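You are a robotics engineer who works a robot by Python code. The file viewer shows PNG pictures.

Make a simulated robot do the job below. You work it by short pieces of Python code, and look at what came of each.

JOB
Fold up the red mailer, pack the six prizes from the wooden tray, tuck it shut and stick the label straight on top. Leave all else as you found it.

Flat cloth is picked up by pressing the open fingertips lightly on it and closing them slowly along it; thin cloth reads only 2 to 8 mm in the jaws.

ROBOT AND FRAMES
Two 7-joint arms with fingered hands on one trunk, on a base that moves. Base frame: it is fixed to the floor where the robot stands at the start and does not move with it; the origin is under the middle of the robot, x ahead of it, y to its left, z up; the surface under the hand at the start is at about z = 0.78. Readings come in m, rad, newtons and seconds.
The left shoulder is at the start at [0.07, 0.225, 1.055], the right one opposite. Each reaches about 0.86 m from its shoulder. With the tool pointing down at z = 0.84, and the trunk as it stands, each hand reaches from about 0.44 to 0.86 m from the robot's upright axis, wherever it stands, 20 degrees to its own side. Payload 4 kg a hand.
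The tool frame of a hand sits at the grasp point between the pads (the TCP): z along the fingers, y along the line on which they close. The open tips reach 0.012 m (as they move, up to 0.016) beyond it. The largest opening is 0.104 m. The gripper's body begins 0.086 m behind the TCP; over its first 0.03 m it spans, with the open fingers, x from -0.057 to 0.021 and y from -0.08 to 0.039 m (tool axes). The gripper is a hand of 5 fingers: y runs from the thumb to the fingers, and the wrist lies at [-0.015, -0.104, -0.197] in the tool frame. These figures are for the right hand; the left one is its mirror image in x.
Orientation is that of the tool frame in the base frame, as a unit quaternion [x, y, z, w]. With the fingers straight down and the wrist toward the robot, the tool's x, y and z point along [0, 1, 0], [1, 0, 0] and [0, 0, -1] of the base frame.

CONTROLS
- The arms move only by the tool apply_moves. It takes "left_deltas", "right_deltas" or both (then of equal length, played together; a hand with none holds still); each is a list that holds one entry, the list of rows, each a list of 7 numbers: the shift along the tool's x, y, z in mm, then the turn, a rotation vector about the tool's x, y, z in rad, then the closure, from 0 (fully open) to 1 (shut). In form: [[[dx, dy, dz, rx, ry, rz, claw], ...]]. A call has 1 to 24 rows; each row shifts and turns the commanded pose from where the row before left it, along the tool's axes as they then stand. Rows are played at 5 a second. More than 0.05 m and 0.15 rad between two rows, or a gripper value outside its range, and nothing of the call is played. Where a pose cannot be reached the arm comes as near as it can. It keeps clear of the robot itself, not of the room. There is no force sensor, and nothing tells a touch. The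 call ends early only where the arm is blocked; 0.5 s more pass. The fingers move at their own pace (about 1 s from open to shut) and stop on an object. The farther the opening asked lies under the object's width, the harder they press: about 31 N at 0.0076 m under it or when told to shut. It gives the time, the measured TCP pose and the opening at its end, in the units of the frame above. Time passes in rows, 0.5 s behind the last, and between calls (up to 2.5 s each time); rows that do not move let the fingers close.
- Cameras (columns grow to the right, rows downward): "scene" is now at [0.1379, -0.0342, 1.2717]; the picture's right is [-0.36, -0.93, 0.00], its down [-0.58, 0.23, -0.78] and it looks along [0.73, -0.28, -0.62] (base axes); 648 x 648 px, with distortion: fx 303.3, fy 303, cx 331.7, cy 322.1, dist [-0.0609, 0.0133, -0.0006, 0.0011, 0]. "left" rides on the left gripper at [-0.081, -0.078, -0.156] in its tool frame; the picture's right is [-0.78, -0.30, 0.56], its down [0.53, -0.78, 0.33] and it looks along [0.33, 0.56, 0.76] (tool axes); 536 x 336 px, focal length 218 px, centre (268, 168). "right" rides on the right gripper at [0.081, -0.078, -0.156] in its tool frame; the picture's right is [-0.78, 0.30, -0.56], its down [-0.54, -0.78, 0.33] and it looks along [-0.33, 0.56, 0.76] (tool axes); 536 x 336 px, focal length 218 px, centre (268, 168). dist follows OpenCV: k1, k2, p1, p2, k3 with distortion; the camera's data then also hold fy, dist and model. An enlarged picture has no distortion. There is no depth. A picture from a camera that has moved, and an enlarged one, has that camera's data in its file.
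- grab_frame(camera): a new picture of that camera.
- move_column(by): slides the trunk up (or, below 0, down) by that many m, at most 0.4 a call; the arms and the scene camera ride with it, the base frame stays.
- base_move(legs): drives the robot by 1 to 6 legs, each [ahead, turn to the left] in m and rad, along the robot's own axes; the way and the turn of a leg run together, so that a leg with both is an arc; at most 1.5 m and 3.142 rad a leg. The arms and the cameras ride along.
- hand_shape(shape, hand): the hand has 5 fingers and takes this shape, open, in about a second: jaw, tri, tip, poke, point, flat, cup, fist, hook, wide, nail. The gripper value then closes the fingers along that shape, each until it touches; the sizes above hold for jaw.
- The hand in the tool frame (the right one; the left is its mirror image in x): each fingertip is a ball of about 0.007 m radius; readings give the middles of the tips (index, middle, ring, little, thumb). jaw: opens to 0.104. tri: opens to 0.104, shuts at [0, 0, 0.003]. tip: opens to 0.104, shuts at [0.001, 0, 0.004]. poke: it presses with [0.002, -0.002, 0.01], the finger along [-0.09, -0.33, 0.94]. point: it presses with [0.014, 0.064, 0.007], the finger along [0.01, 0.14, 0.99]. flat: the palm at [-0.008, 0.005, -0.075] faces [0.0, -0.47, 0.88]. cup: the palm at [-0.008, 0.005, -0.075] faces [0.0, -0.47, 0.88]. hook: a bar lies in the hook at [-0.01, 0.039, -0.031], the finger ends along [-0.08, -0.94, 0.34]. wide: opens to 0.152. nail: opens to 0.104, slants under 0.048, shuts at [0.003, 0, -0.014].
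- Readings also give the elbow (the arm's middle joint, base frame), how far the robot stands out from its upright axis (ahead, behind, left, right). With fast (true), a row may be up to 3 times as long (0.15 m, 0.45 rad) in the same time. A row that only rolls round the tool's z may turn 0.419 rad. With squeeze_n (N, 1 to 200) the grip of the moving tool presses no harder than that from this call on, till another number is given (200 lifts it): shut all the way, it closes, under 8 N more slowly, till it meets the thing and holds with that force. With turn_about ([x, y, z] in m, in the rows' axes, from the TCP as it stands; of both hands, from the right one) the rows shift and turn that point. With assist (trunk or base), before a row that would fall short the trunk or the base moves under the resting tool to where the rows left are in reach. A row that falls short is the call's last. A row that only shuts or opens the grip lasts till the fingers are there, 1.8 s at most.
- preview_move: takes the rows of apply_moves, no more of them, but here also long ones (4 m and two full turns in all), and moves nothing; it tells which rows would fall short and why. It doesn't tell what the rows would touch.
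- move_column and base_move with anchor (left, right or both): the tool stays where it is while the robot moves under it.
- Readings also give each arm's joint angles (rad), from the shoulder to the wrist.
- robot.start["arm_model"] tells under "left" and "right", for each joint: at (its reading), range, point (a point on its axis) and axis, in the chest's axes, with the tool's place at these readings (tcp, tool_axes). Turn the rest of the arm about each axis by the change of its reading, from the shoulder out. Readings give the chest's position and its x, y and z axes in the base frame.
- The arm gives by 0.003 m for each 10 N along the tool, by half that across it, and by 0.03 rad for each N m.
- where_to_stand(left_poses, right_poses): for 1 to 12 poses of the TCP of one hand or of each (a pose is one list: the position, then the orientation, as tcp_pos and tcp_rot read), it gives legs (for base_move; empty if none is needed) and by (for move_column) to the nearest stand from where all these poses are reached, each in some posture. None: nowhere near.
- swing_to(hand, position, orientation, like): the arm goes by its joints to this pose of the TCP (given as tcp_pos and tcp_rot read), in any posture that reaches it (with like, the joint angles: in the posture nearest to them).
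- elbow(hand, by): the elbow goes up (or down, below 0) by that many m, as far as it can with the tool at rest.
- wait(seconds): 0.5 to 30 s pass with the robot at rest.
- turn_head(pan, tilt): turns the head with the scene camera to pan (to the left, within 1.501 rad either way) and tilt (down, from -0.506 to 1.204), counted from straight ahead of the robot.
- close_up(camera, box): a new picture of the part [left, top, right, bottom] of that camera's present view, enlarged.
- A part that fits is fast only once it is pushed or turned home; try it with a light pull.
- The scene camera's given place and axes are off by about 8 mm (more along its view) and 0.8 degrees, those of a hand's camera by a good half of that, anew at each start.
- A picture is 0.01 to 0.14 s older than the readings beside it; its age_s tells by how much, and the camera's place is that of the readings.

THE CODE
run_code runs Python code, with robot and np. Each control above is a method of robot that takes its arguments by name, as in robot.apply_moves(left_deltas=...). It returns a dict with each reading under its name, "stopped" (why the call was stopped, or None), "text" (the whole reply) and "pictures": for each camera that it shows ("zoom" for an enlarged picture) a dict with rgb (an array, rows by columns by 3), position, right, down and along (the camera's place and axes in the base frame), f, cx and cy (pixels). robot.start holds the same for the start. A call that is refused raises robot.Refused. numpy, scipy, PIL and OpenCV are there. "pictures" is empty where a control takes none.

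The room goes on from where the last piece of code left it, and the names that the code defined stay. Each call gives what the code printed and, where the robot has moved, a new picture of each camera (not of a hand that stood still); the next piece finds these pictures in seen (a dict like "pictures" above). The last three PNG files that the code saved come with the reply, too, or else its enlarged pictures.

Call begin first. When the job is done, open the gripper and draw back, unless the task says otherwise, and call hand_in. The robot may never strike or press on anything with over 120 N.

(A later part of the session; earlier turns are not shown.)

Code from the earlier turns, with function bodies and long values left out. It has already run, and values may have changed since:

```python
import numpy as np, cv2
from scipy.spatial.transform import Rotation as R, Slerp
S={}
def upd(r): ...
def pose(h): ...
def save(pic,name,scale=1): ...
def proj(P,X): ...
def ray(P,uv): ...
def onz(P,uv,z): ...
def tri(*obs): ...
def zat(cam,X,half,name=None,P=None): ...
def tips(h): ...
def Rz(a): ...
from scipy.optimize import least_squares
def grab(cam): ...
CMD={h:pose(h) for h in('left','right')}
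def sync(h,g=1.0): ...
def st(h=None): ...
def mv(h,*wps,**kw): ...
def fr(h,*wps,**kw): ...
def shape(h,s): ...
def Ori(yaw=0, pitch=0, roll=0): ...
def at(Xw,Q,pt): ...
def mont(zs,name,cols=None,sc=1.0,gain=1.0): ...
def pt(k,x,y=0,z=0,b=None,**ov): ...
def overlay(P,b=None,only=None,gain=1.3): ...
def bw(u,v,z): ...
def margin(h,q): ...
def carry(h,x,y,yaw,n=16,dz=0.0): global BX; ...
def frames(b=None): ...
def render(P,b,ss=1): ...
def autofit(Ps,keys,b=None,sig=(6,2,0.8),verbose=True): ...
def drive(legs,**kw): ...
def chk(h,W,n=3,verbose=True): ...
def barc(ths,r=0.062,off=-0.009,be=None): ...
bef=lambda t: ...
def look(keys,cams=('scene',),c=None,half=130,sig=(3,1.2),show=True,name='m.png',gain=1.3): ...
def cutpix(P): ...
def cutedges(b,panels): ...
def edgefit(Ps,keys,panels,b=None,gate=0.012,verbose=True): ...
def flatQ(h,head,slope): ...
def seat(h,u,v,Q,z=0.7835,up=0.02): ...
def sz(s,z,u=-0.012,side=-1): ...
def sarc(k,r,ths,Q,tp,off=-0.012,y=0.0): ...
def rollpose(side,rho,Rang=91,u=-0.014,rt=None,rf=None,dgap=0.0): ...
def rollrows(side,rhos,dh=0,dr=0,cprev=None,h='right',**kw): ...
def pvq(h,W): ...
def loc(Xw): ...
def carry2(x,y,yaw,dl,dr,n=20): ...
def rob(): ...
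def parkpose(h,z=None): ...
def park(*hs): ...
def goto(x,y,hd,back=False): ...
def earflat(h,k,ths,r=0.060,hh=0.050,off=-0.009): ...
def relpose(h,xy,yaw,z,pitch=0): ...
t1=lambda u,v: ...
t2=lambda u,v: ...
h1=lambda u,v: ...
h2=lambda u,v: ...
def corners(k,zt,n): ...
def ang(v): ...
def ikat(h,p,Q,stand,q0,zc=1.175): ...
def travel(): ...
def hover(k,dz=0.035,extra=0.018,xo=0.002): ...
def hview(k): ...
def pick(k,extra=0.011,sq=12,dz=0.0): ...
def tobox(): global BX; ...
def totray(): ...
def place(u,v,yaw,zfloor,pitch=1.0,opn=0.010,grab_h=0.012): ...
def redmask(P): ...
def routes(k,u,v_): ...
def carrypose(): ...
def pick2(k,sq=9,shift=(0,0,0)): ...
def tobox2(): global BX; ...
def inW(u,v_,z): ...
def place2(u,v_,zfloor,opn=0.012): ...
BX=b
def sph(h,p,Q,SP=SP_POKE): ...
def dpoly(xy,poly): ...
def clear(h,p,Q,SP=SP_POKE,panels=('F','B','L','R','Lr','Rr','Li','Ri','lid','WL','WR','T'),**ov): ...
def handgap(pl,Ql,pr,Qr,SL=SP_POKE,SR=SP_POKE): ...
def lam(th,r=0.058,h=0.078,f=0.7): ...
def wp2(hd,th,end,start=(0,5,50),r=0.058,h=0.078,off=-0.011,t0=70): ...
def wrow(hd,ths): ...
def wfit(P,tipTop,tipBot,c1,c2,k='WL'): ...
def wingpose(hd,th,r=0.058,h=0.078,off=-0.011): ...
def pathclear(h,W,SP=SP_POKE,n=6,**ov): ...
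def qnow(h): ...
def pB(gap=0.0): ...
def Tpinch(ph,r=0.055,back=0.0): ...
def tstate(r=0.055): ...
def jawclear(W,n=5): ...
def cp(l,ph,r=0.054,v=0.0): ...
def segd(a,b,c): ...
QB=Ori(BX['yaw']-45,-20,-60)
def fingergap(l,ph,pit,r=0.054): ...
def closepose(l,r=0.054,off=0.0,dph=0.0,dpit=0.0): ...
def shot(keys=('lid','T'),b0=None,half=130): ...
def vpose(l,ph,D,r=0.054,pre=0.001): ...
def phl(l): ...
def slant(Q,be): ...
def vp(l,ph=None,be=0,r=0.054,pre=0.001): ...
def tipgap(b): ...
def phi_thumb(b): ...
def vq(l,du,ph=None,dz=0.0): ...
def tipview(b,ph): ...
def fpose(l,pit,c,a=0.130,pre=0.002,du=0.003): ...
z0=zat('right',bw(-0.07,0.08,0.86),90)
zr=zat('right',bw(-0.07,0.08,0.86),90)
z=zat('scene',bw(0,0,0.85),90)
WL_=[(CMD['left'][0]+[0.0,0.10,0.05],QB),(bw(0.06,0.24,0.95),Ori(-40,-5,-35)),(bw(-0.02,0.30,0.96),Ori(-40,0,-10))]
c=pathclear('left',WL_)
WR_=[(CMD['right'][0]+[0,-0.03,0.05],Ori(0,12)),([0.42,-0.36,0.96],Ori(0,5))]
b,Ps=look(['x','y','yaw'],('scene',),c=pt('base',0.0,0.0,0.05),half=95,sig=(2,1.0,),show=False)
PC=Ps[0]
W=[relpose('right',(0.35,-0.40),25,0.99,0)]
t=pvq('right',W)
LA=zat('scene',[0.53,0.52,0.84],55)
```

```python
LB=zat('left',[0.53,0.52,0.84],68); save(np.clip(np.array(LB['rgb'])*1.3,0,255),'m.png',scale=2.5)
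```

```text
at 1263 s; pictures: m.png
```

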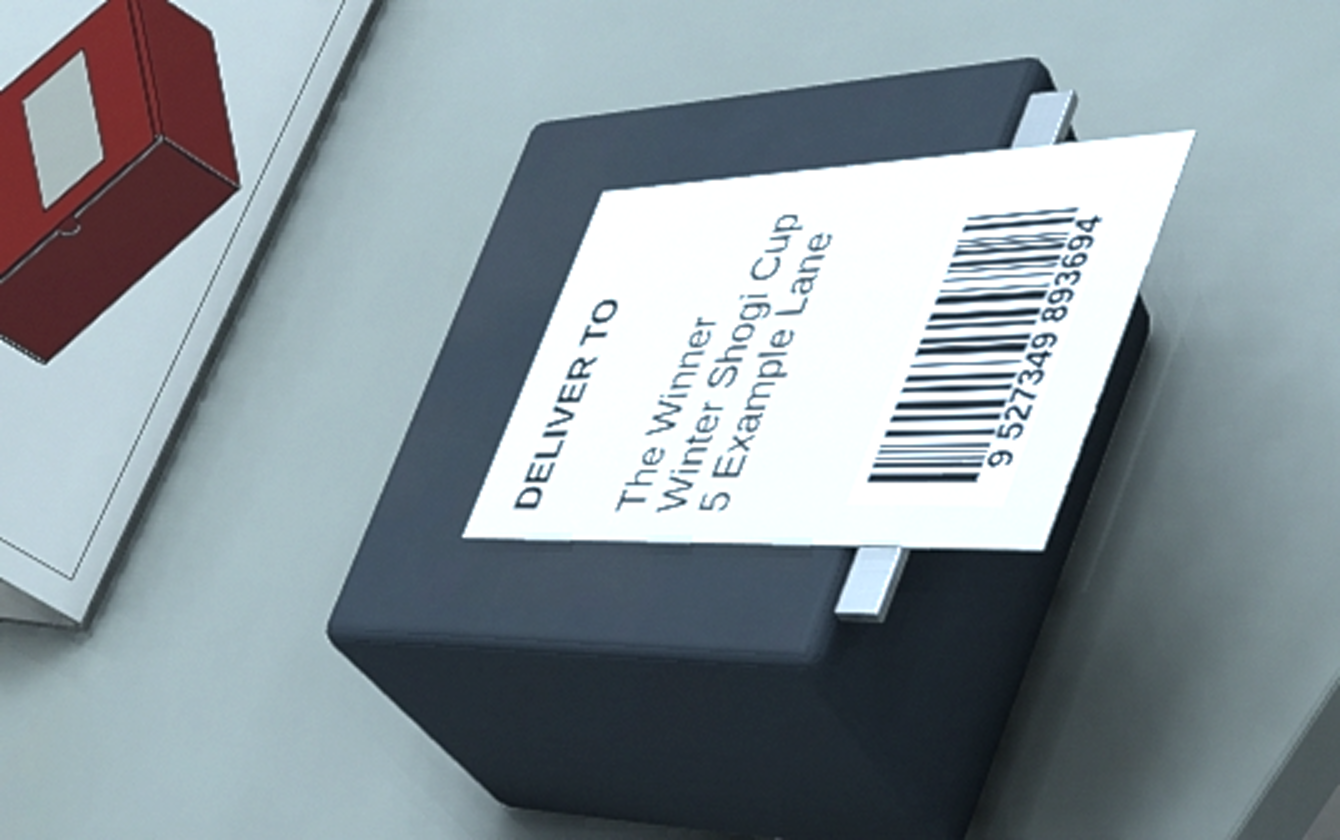

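```python
A_px={'FL':(368,358),'FR':(662,370),'NR':(624,742),'NL':(295,727),'barL':(263,643),'barR':(685,661)}
B_px={'FL':(462,538),'FR':(603,191),'NR':(1196,129),'NL':(1044,550),'barL':(882,615),'barR':(1075,91)}
LC={}
for k in A_px:
    X,e=tri((LA,(np.array(A_px[k])+0.5)/1.5-0.5),(LB,(np.array(B_px[k])+0.5)/2.5-0.5)); LC[k]=X; print(k,X.round(4),e)
cN=(LC['NL']+LC['NR'])/2; cF=(LC['FL']+LC['FR'])/2; d=cF-cN
print('len',np.linalg.norm(d),'wid',np.linalg.norm(LC['NL']-LC['NR']),np.linalg.norm(LC['FL']-LC['FR']),'yaw',np.degrees(np.arctan2(d[1],d[0])),'slope',np.degrees(np.arcsin(d[2]/np.linalg.norm(d))))
w=(LC['NL']-LC['NR']+LC['FL']-LC['FR']); print('yaw from width',np.degrees(np.arctan2(w[1],w[0]))-90)
print('overhang past bar',((LC['barL']+LC['barR'])/2-cN)@d/np.linalg.norm(d)); save(np.zeros((8,8,3)),'m.png')
```

```text
FL [0.5478 0.5596 0.8558] [0.0004, 0.0004]
FR [0.5669 0.4856 0.856 ] [0.0005, 0.0005]
NR [0.456  0.4567 0.8567] [0.0007, 0.0007]
NL [0.4367 0.5305 0.8564] [0.0008, 0.0008]
barL [0.4568 0.5479 0.8551] [0.0008, 0.0008]
barR [0.483  0.4511 0.8545] [0.0008, 0.0008]
len 0.114738289289703 wid 0.07620844116486844 0.07644643976769536 yaw 14.657672822907196 slope -0.3236119209714137
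yaw from width 14.530400390780358
overhang past bar 0.024321560600579575
at 1263 s; pictures: m.png
```

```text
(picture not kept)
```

```python
drive([[0,np.radians(-88)-rob()[2]],[0.165,0],[0,np.radians(78)]]) if False else None
# left hand (rel 0.33,0.42, z 0.98) sweeps over the dispenser (top 0.856) only; reverse instead of facing right
goto(0.015,0.13,-10,back=True)
upd(robot.turn_head(pan=0.35,tilt=0.75)); st()
LY=14.6; dL=Rz(np.radians(LY)).apply([1,0,0]); cN=(LC['NL']+LC['NR'])/2; cN[2]=0.856
PIN=np.array([0.0,0.0,0.0035])
def lpose(back,pit=82,dz=0.0,inset=0.0115):
    Q=Ori(LY,pit); return at(cN+dL*(inset-back)+[0,0,dz],Q,PIN),Q
Qp=Ori(BX['yaw'],48); pP=bw(-0.042,-0.021,0.885)
way=[([0.42,0.50,0.93],Ori(-5,25)),([0.40,0.48,0.89],Ori(10,55)),lpose(0.05),lpose(0.0),lpose(0,dz=0.05),([0.50,0.25,0.98],Ori(0,70)),(pP+[0,0,0.10],Ori(BX['yaw'],62)),(pP,Qp)]
print(pvq('left',way)); save(np.zeros((8,8,3)),'m.png')
```

```text
[[0.0, 1.64], [-0.17, 0.0], [0.0, -1.76]]
base [0.0104, 0.1257, -0.246] chest [0.0085, 0.1306, 1.1762]
left [0.4297 0.4589 0.9817] err mm [0.2 0.1 0. ] rot 0.003 gap 0.0 q [ 1.03  2.11 -1.24  2.28  1.91 -0.67 -0.36]
right [ 0.2502 -0.3413  0.988 ] err mm [ 0.2  0.2 -0.1] rot 0.0 gap 0.0811 q [ 1.09  2.02 -1.2   2.3   1.79 -0.74 -0.19]
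every row is in reach
at 1274 s; pictures: scene, right, left, m.png
```

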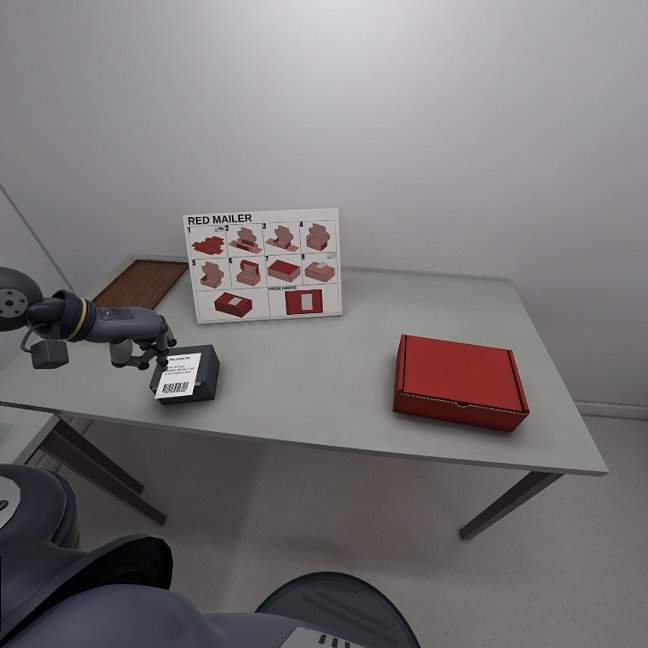

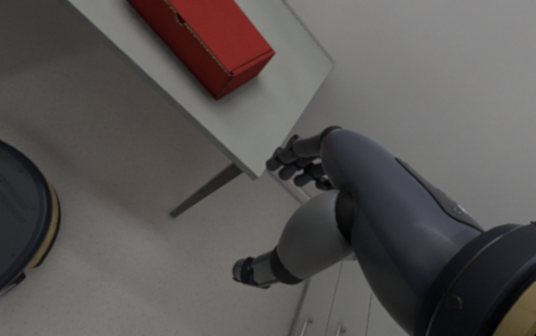

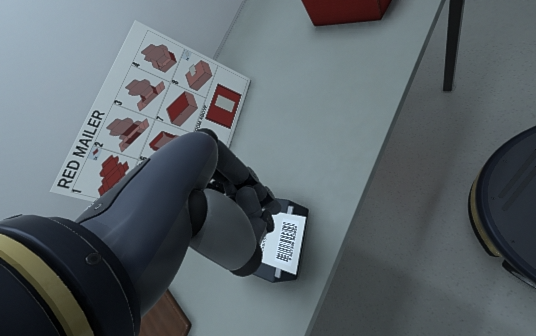

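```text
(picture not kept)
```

```python
shape('left','tri')
mv('left',(None,None,0.72,1),(None,None,None,3),quiet=True,squeeze_n=8)
W=way[:2]+[lpose(0.05),lpose(0.028)]
t=pvq('left',W+way[3:]); assert 'every' in t,t
fr('left',*W[:3]); fr('left',W[3],step=0.01); print(tips('left')[[0,1,4]].round(4),S['left_elbow'])
zl=zat('left',cN,110); zs=zat('scene',cN+[0.02,0,0],50)
ims=[]
for z_ in (zl,zs):
    im=np.clip(np.array(z_['rgb'])*1.3,0,255).astype(np.uint8).copy()
    for u in proj(z_,np.array(list(LC.values()))): cv2.circle(im,(int(u[0]),int(u[1])),3,(255,0,255),1)
    ims.append(im)
mont(ims,'m.png',sc=1.7)
```

```text
left [0.4057 0.4839 0.8561] err mm [-0.   0.9 -0.4] rot 0.005 gap 0.0312 q [-0.32  1.15 -1.05  1.85  1.54  2.01 -0.79]
left [0.4262 0.4885 0.8563] err mm [-0.8 -0.1 -0.2] rot 0.005 gap 0.0312 q [-0.38  1.13 -0.91  1.83  1.55  1.92 -0.77]
[[0.4357 0.4814 0.8776]
 [0.4315 0.4983 0.8761]
 [0.425  0.4881 0.8334]] [0.1533, 0.6264, 1.0308]
at 1283 s; pictures: scene, left, m.png
```

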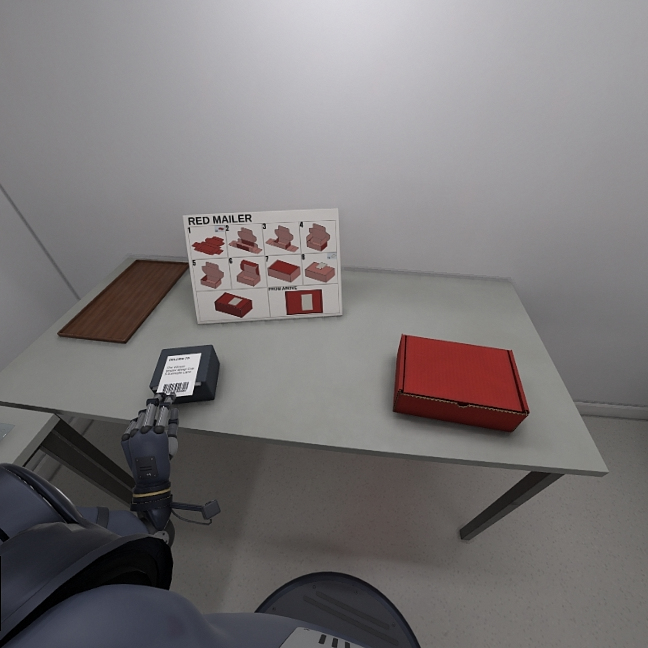

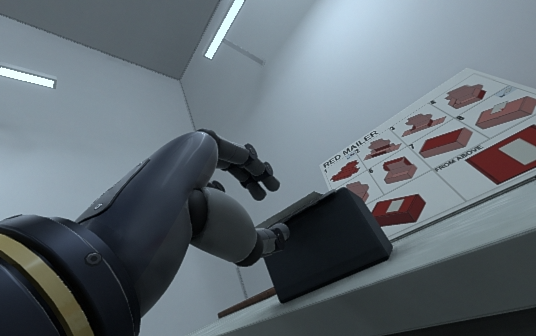

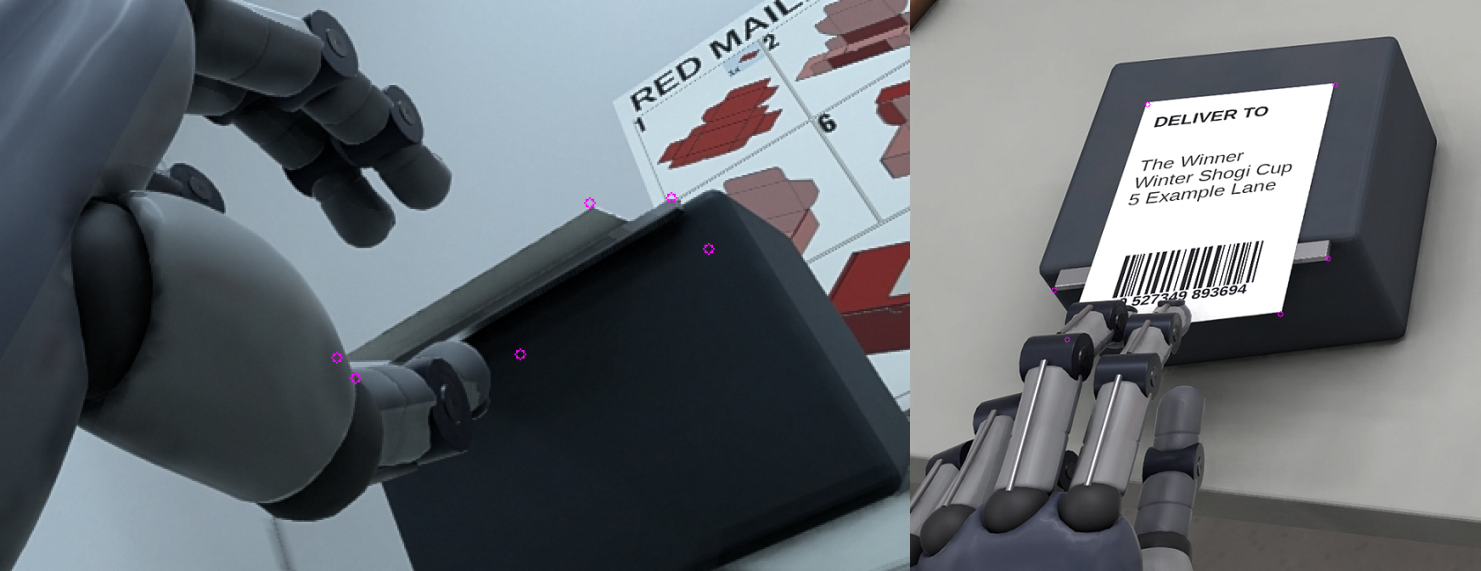

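```python
mv('left',lpose(0.0,dz=-0.0007),(None,None,None,2),step=0.007)
mv('left',(None,None,0.9,2),(None,None,1.0,2),(None,None,None,5),squeeze_n=8); print(S['left_fingertips'])
za=zat('scene',cN+[0.03,0,0],50)
mv('left',lpose(0.002,dz=0.006),lpose(0.005,dz=0.016),(None,None,None,2),step=0.002)
zl=zat('left',cN+[0.01,0,0.01],130); zs=zat('scene',cN+[0.03,0,0],50); mont([za,zs,zl],'m.png',sc=1.4,gain=1.3)
```

```text
left [0.4537 0.4968 0.8553] err mm [-0.4  1.2 -0.5] rot 0.005 gap 0.0312 q [-0.46  1.08 -0.71  1.79  1.53  1.78 -0.74]
left [0.4537 0.4967 0.8554] err mm [-0.4  1.1 -0.4] rot 0.005 gap 0.0 q [-0.46  1.08 -0.71  1.79  1.53  1.78 -0.74]
[[-0.0077, 0.0061, 0.0029], [0.0085, 0.0063, 0.0032], [0.0249, -0.0063, -0.0647], [0.0378, -0.0064, -0.0689], [-0.0003, -0.0067, 0.0028]]
left [0.4499 0.4952 0.8716] err mm [ 0.6  0.8 -0.9] rot 0.007 gap 0.0 q [-0.54  1.1  -0.62  1.86  1.52  1.76 -0.76]
at 1292 s; pictures: scene, left, m.png
```

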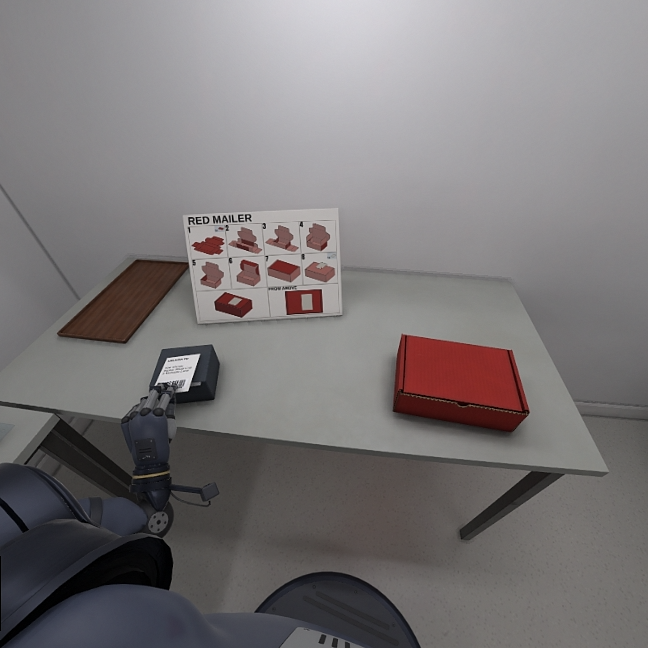

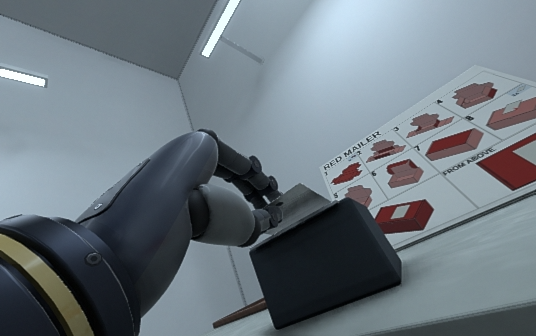

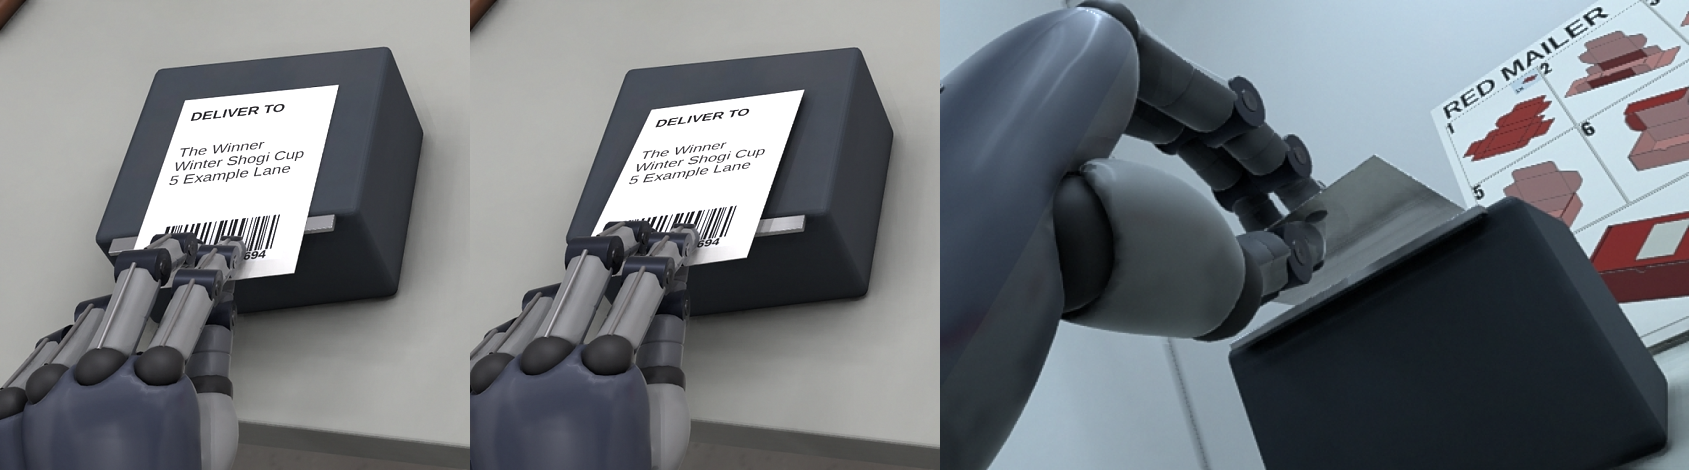

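```python
mv('left',lpose(0.004,dz=0.055),(None,None,None,3),step=0.005); print(S['left_fingertips'])
X=pose('left')[0]+dL*0.045
zl=zat('left',X,130); zs=zat('scene',X,45); mont([zs,zl],'m.png',sc=2,gain=1.2)
```

```text
left [0.4498 0.4951 0.9116] err mm [-0.4  0.5  0.1] rot 0.005 gap 0.0 q [-0.66  1.18 -0.5   2.    1.55  1.77 -0.82]
[[-0.0097, 0.006, 0.0039], [0.0092, 0.0055, 0.0035], [0.0246, -0.0039, -0.0666], [0.0369, -0.0053, -0.0714], [-0.0003, -0.0067, 0.0028]]
at 1294 s; pictures: scene, left, m.png
```

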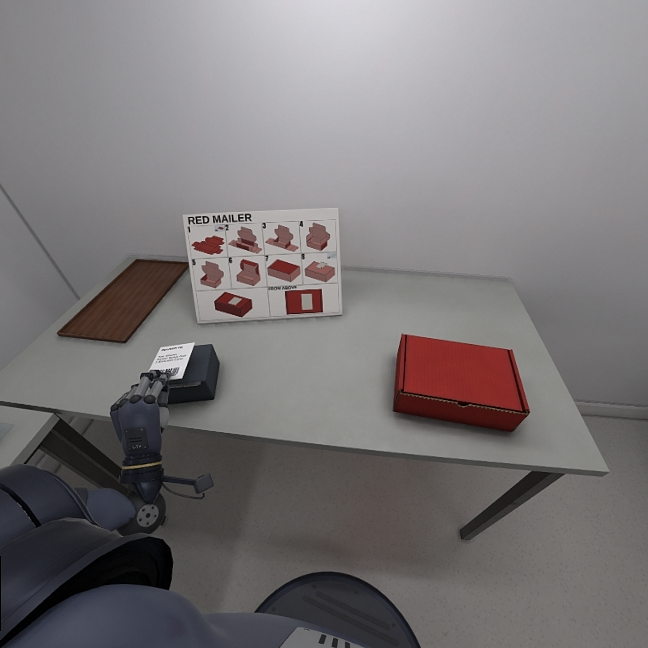

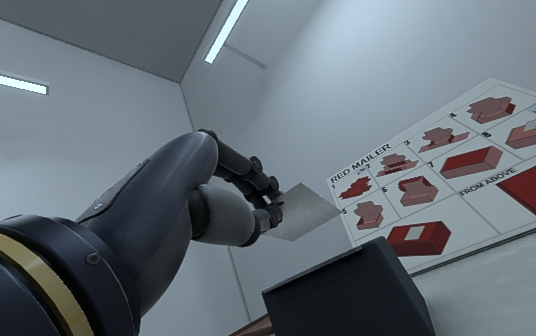

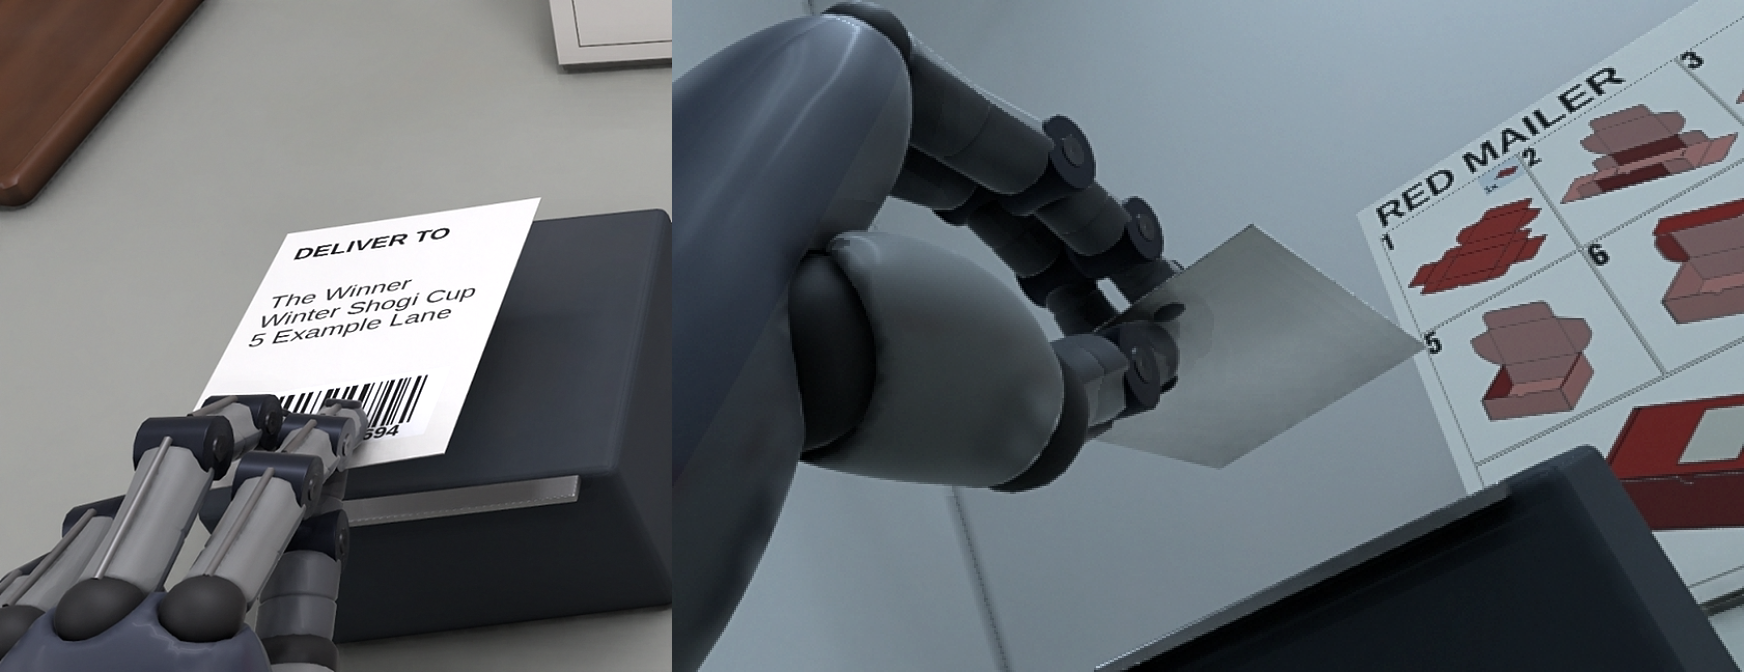

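```python
LL,LW=0.1147,0.0763
LPT={'NL':[0,LW/2,0],'NR':[0,-LW/2,0],'FL':[LL,LW/2,0],'FR':[LL,-LW/2,0]}
def labelfit(obs,X0,Q0):
    def f(x):
        Q=R.from_rotvec(x[3:])*Q0; r=[]
        for P,uv,k in obs:
            Xw=X0+x[:3]+Q.apply(LPT[k]); d=ray(P,[uv])[0]; v=Xw-np.array(P['position']); r+=list((v-d*(v@d))*1000)
        return np.r_[r,x[3:]*0.5]
    o=least_squares(f,np.zeros(6)); print('res',np.round(np.linalg.norm(o.fun[:-3].reshape(-1,3),axis=1),1))
    Q=R.from_rotvec(o.x[3:])*Q0; print('near-edge centre',(X0+o.x[:3]).round(4),'yaw,pitch,roll',Q.as_euler('ZYX',degrees=True).round(1)); return X0+o.x[:3],Q
sc=672/648; s_=lambda u:(np.array(u)+0.5)/sc-0.5; l_=lambda u:(np.array(u)-[672,0]+0.5)/2-0.5
Xl,Ql=labelfit([(zs,s_([287,233]),'FL'),(zs,s_([541,197]),'FR'),(zs,s_([445,453]),'NR'),(zl,l_([1252,224]),'NR'),(zl,l_([1427,347]),'FR'),(zl,l_([1220,468]),'FL')],pose('left')[0],Rz(np.radians(LY)))
ph_,Qh_=pose('left'); LinT=(Qh_.inv().apply(Xl-ph_),Qh_.inv()*Ql); print(LinT[0].round(4),LinT[1].as_matrix().round(3))
print('thumb in label frame',Ql.inv().apply(tips('left')[[0,1,4]]-Xl).round(4))
zc=zat('scene',onz(grab('scene'),np.array([[307,302]]),0.83)[0],32); save(zc,'m.png',scale=1.4)
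```

```text
res [0.5 0.4 0.5 0.4 0.9 0.5]
near-edge centre [0.4453 0.4938 0.9128] yaw,pitch,roll [15.6 10.4 -2.4]
[-0.0001  0.0005 -0.0049] [[ 0.012  0.999  0.046]
 [-0.044 -0.045  0.998]
 [ 0.999 -0.014  0.043]]
thumb in label frame [[ 0.0084 -0.0099  0.0054]
 [ 0.0082  0.009   0.0058]
 [ 0.008   0.0001 -0.0069]]
at 1294 s; pictures: m.png
```

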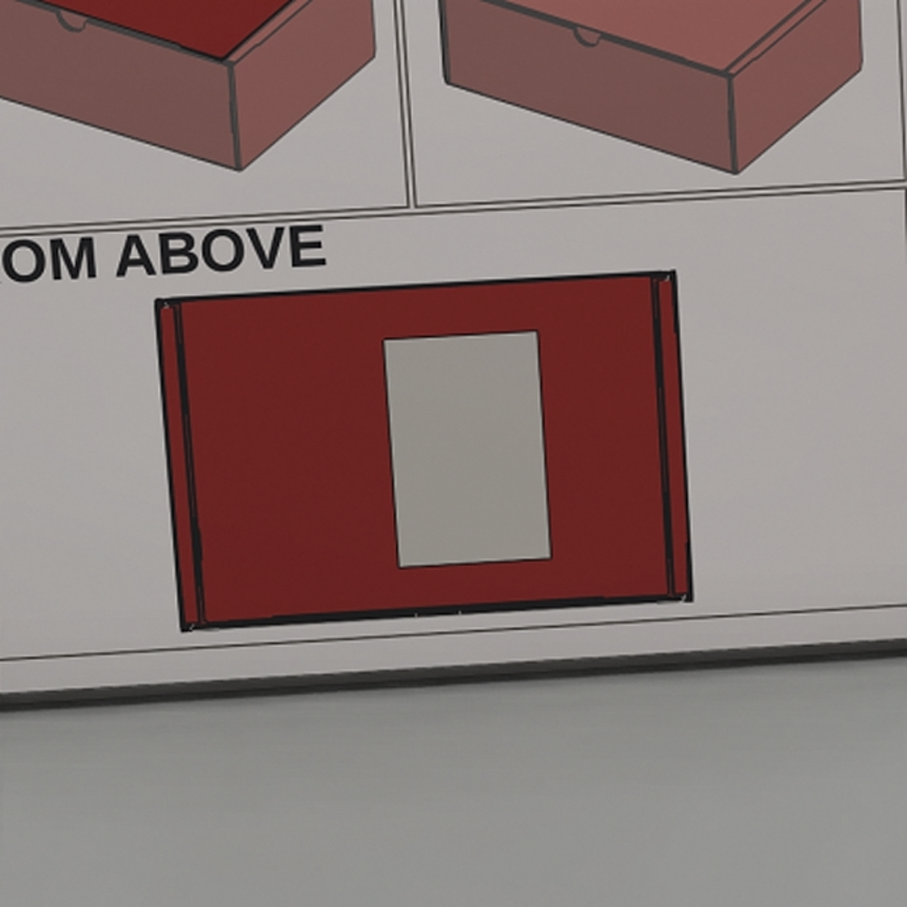

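```python
def hand_for_label(Xn,Qlab):
    Q=Qlab*LinT[1].inv(); return Xn-Q.apply(LinT[0]),Q
W=[(pose('left')[0]+[0,0,0.03],CMD['left'][1]),([0.47,0.36,0.95],Ori(5,76)),([0.48,0.24,0.95],Ori(-3,72))]
t=pvq('left',W); print(t); assert 'every' in t
mv('left',*W,step=0.015,astep=0.05)
drive([[0.07,0.0]])
upd(robot.turn_head(pan=-0.05,tilt=0.78))
PC=zat('scene',bw(0,0,0.85),90); save(np.clip(np.array(PC['rgb'])*1.5,0,255),'m.png',scale=1.6)
```

```text
every row is in reach
left [0.4768 0.2411 0.9502] err mm [-3.2  1.1  0.2] rot 0.002 gap 0.0 q [-0.24  0.74 -0.72  2.28  1.55  1.16 -1.42]
base [0.0807, 0.1142, -0.247] chest [0.0805, 0.1133, 1.1775]
at 1301 s; pictures: scene, right, left, m.png
```

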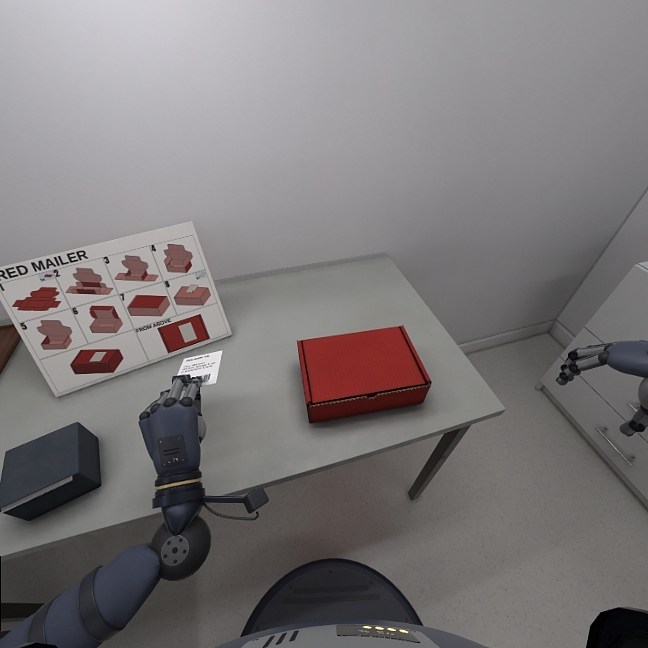

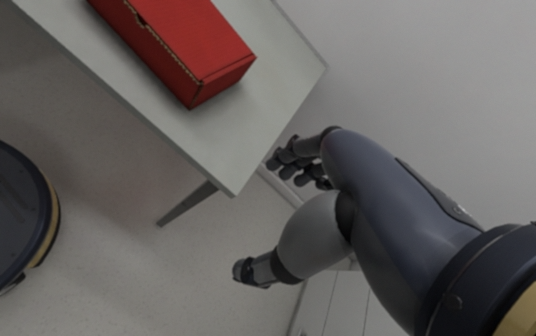

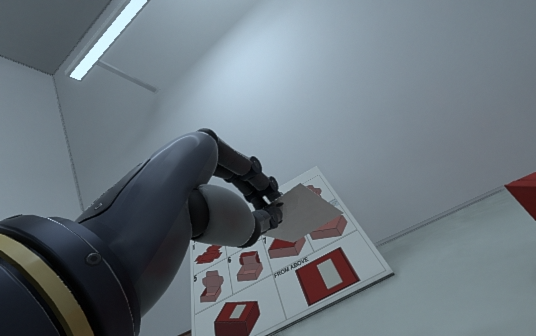

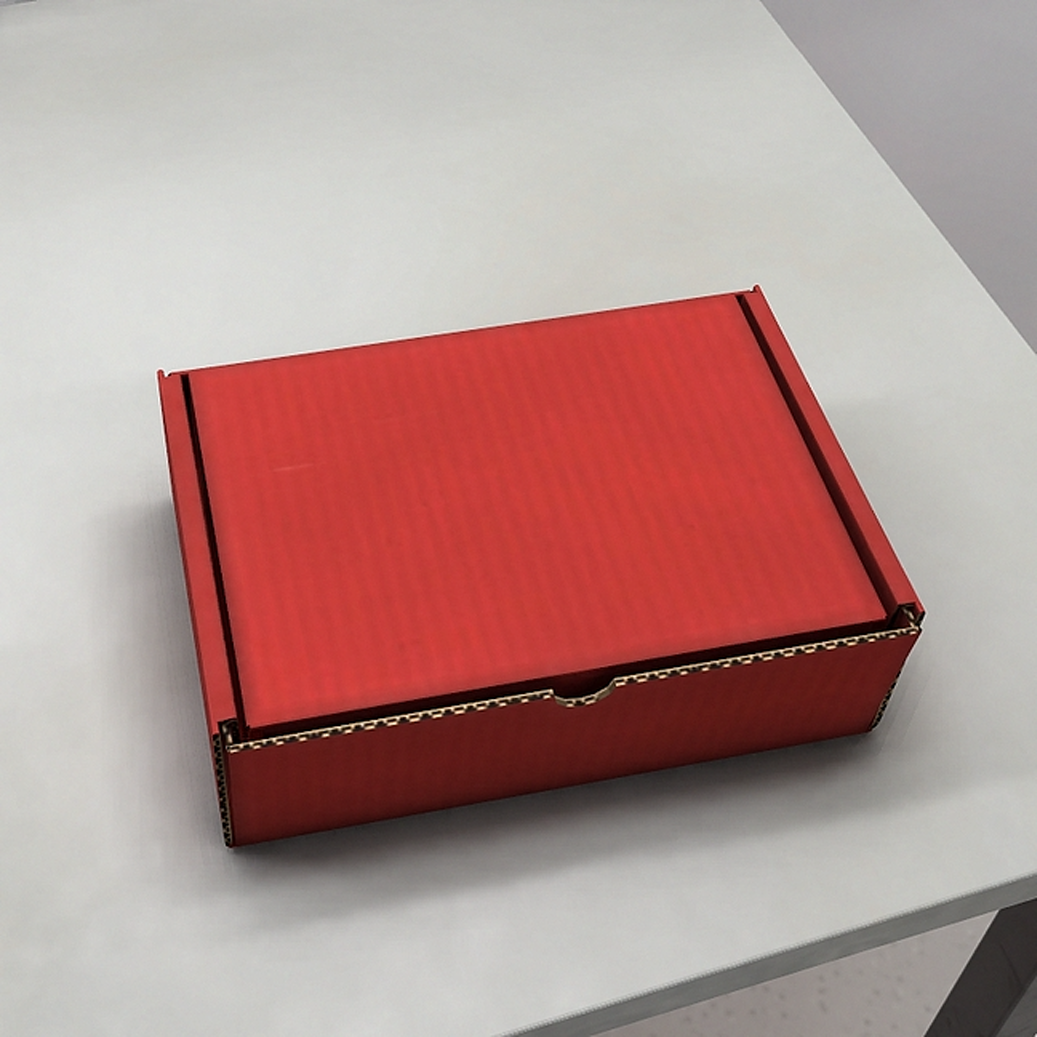

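```python
cpx=(np.array([[189,373],[736,294],[887,615],[246,729]])+0.5)/1.6-0.5
for zb_,zf_ in ((0.866,0.862),(0.866,0.866),(0.868,0.860)):
    Cc=np.r_[onz(PC,cpx[:2],zb_),onz(PC,cpx[2:],zf_)]
    wv=Cc[0]-Cc[1]+Cc[3]-Cc[2]; dv=Cc[0]-Cc[3]+Cc[1]-Cc[2]
    print(Cc.mean(0).round(4),'yaw w %.2f d %.2f'%(np.degrees(np.arctan2(wv[1],wv[0]))-90,np.degrees(np.arctan2(dv[1],dv[0]))),[np.linalg.norm(Cc[i]-Cc[i-1]).round(4) for i in range(4)])
Cc=np.r_[onz(PC,cpx[:2],0.866),onz(PC,cpx[2:],0.862)]; wv=Cc[0]-Cc[1]+Cc[3]-Cc[2]; dv=Cc[0]-Cc[3]+Cc[1]-Cc[2]
YB=(np.degrees(np.arctan2(wv[1],wv[0]))-90)*0.7+0.3*np.degrees(np.arctan2(dv[1],dv[0])); CLID=Cc.mean(0)
def lw(u,v,z): X=CLID+Rz(np.radians(YB)).apply([u,v,0]); X[2]=z; return X
UC,VC=-0.002,-0.0207
shape('right','tip')
QPIN=Ori(YB+90,1); CP=0.62
def pinp(z,u=None): return lw(UC+LL/2-0.008 if u is None else u,VC,z)
WRp=[([0.42,-0.36,0.99],Ori(30,0),CP),(lw(0.05,-0.13,0.95),Ori(70,0)),(pinp(0.92),QPIN),(pinp(0.885),QPIN)]
print(pvq('right',WRp+[(pinp(0.874),QPIN)]))
def lay(s,h,du=0.0,dv=0.0,dyaw=0.0,droll=0.0):
    # far edge h above the lid, slope s
    Qlab=R.from_euler('ZYX',[YB+dyaw,s,droll],degrees=True); Xf=lw(UC+LL/2+du,VC+dv,ZF+h)
    return hand_for_label(Xf-Qlab.apply([LL,0,0]),Qlab)
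ZF=0.8655
print(pvq('left',[(lay(21,0.05)[0]+[0,0.13,0.01],lay(21,0.05)[1]),lay(21,0.03),lay(21,0),lay(15,0)])); save(np.zeros((8,8,3)),'m.png')
```

```text
[ 0.5822 -0.091   0.864 ] yaw w -5.20 d -5.66 [np.float64(0.1594), np.float64(0.23), np.float64(0.1584), np.float64(0.2303)]
[ 0.5811 -0.0904  0.866 ] yaw w -5.20 d -6.03 [np.float64(0.1617), np.float64(0.23), np.float64(0.1607), np.float64(0.2286)]
[ 0.5819 -0.091   0.864 ] yaw w -5.20 d -5.27 [np.float64(0.1566), np.float64(0.2291), np.float64(0.1556), np.float64(0.2312)]
every row is in reach
every row is in reach
at 1303 s; pictures: scene, right, m.png
```

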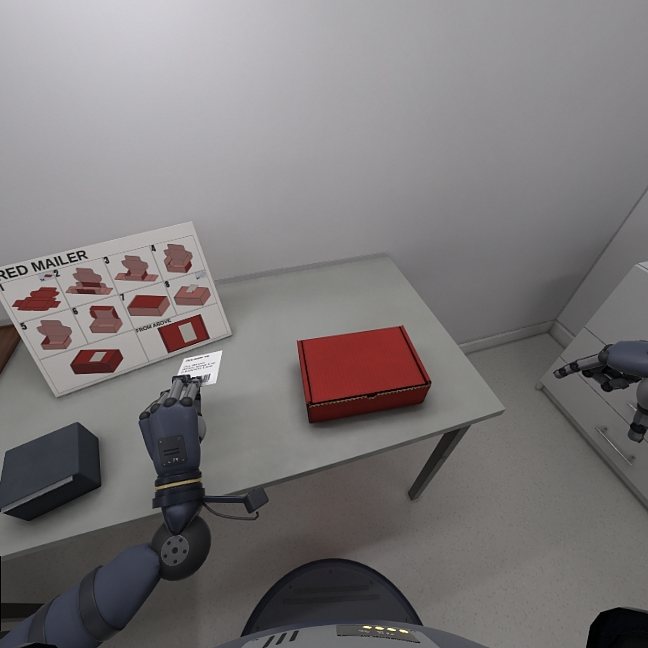

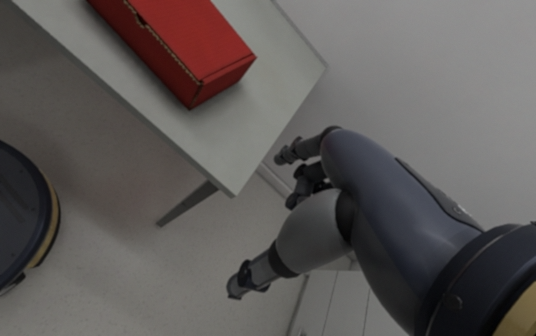

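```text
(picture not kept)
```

```python
fr('right',*WRp[:3]); fr('right',WRp[3],step=0.012); mv('right',(None,None,None,2),quiet=True); sync('right')
for z_ in (0.882,0.880,0.878,0.8765,0.875,0.8735):
    mv('right',(pinp(z_),QPIN,None,1),(None,None,None,2),quiet=True)
    e=pose('right')[0][2]-z_; print(z_,round(e*1000,1),tips('right')[[0,4],2].round(4))
    if e>0.0022: break
zr=zat('right',pinp(0.866),120)
mv('right',(pinp(0.93),QPIN),step=0.012,quiet=True)
mont([zr],'m.png',sc=1.6,gain=1.4)
```

```text
right [ 0.6284 -0.1128  0.9202] err mm [1.  3.2 0.2] rot 0.007 gap 0.0393 q [ 1.25  0.48 -1.17  1.18  1.8  -1.38 -1.12]
right [ 0.6254 -0.1155  0.8854] err mm [-2.   0.5  0.4] rot 0.006 gap 0.0393 q [ 1.19  0.47 -1.18  1.16  1.78 -1.34 -1.17]
0.882 0.2 [0.8786 0.8785]
0.88 0.7 [0.8771 0.8769]
0.878 -0.6 [0.8738 0.8736]
0.8765 0.0 [0.8729 0.8727]
0.875 -0.1 [0.8713 0.8719]
0.8735 1.2 [0.871  0.8716]
at 1316 s; pictures: scene, right, m.png
```

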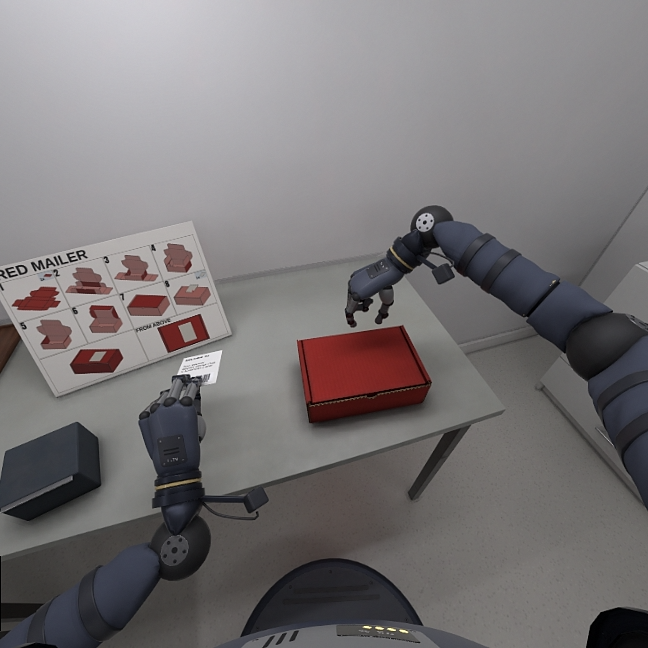

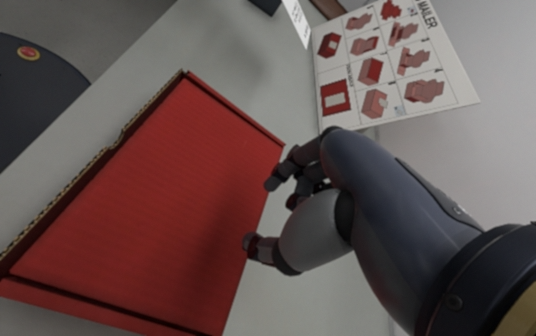

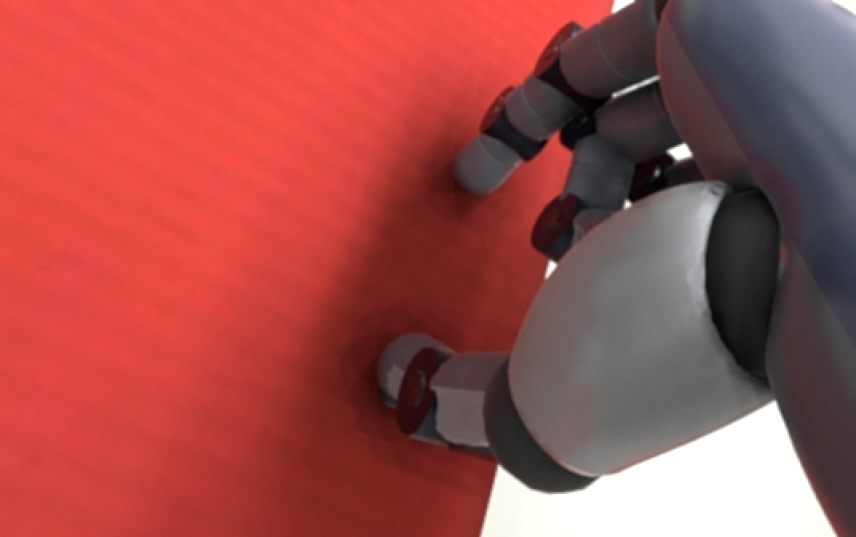

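```python
ZF=0.864
fr('right',(pinp(0.965),QPIN),quiet=True)
W=[(lay(21,0.04)[0]+[0,0.15,0.005],lay(21,0.04)[1]),lay(21,0.035),lay(21,0.015)]
t=pvq('left',W+[lay(21,0),lay(15,0)]); print(t); assert 'every' in t
mv('left',*W[:2],step=0.015,astep=0.05); mv('left',W[2],(None,None,None,2),step=0.006); sync('left')
zs=zat('scene',lw(0,VC,0.88),62); zr=zat('right',lw(0,VC,0.885),135)
ph_,Qh_=pose('left'); Xn=ph_+Qh_.apply(LinT[0]); Qn=Qh_*LinT[1]
for z_ in (zs,zr): print({k:proj(z_,Xn+Qn.apply(LPT[k]))[0].round(1).tolist() for k in LPT})
save(np.clip(np.array(zs['rgb'])*1.1,0,255),'s.png',scale=1.5); save(np.clip(np.array(zr['rgb'])*1.1,0,255),'r.png',scale=2)
```

```text
every row is in reach
left [ 0.5325 -0.1094  0.9409] err mm [-0.7 -2.3  2.8] rot 0.003 gap 0.0 q [ 0.32 -0.09 -1.24  1.56  1.56  1.34 -1.73]
left [ 0.532  -0.1081  0.9195] err mm [-1.2 -1.   1.4] rot 0.003 gap 0.0 q [ 0.41 -0.06 -1.35  1.5   1.64  1.46 -1.66]
{'NL': [277.0, 378.8], 'NR': [477.1, 347.0], 'FL': [204.8, 238.9], 'FR': [375.7, 214.1]}
{'NL': [229.0, 33.0], 'NR': [118.2, 174.0], 'FL': [374.5, 159.6], 'FR': [323.0, 282.5]}
at 1323 s; pictures: scene, right, left, s.png, r.png
```

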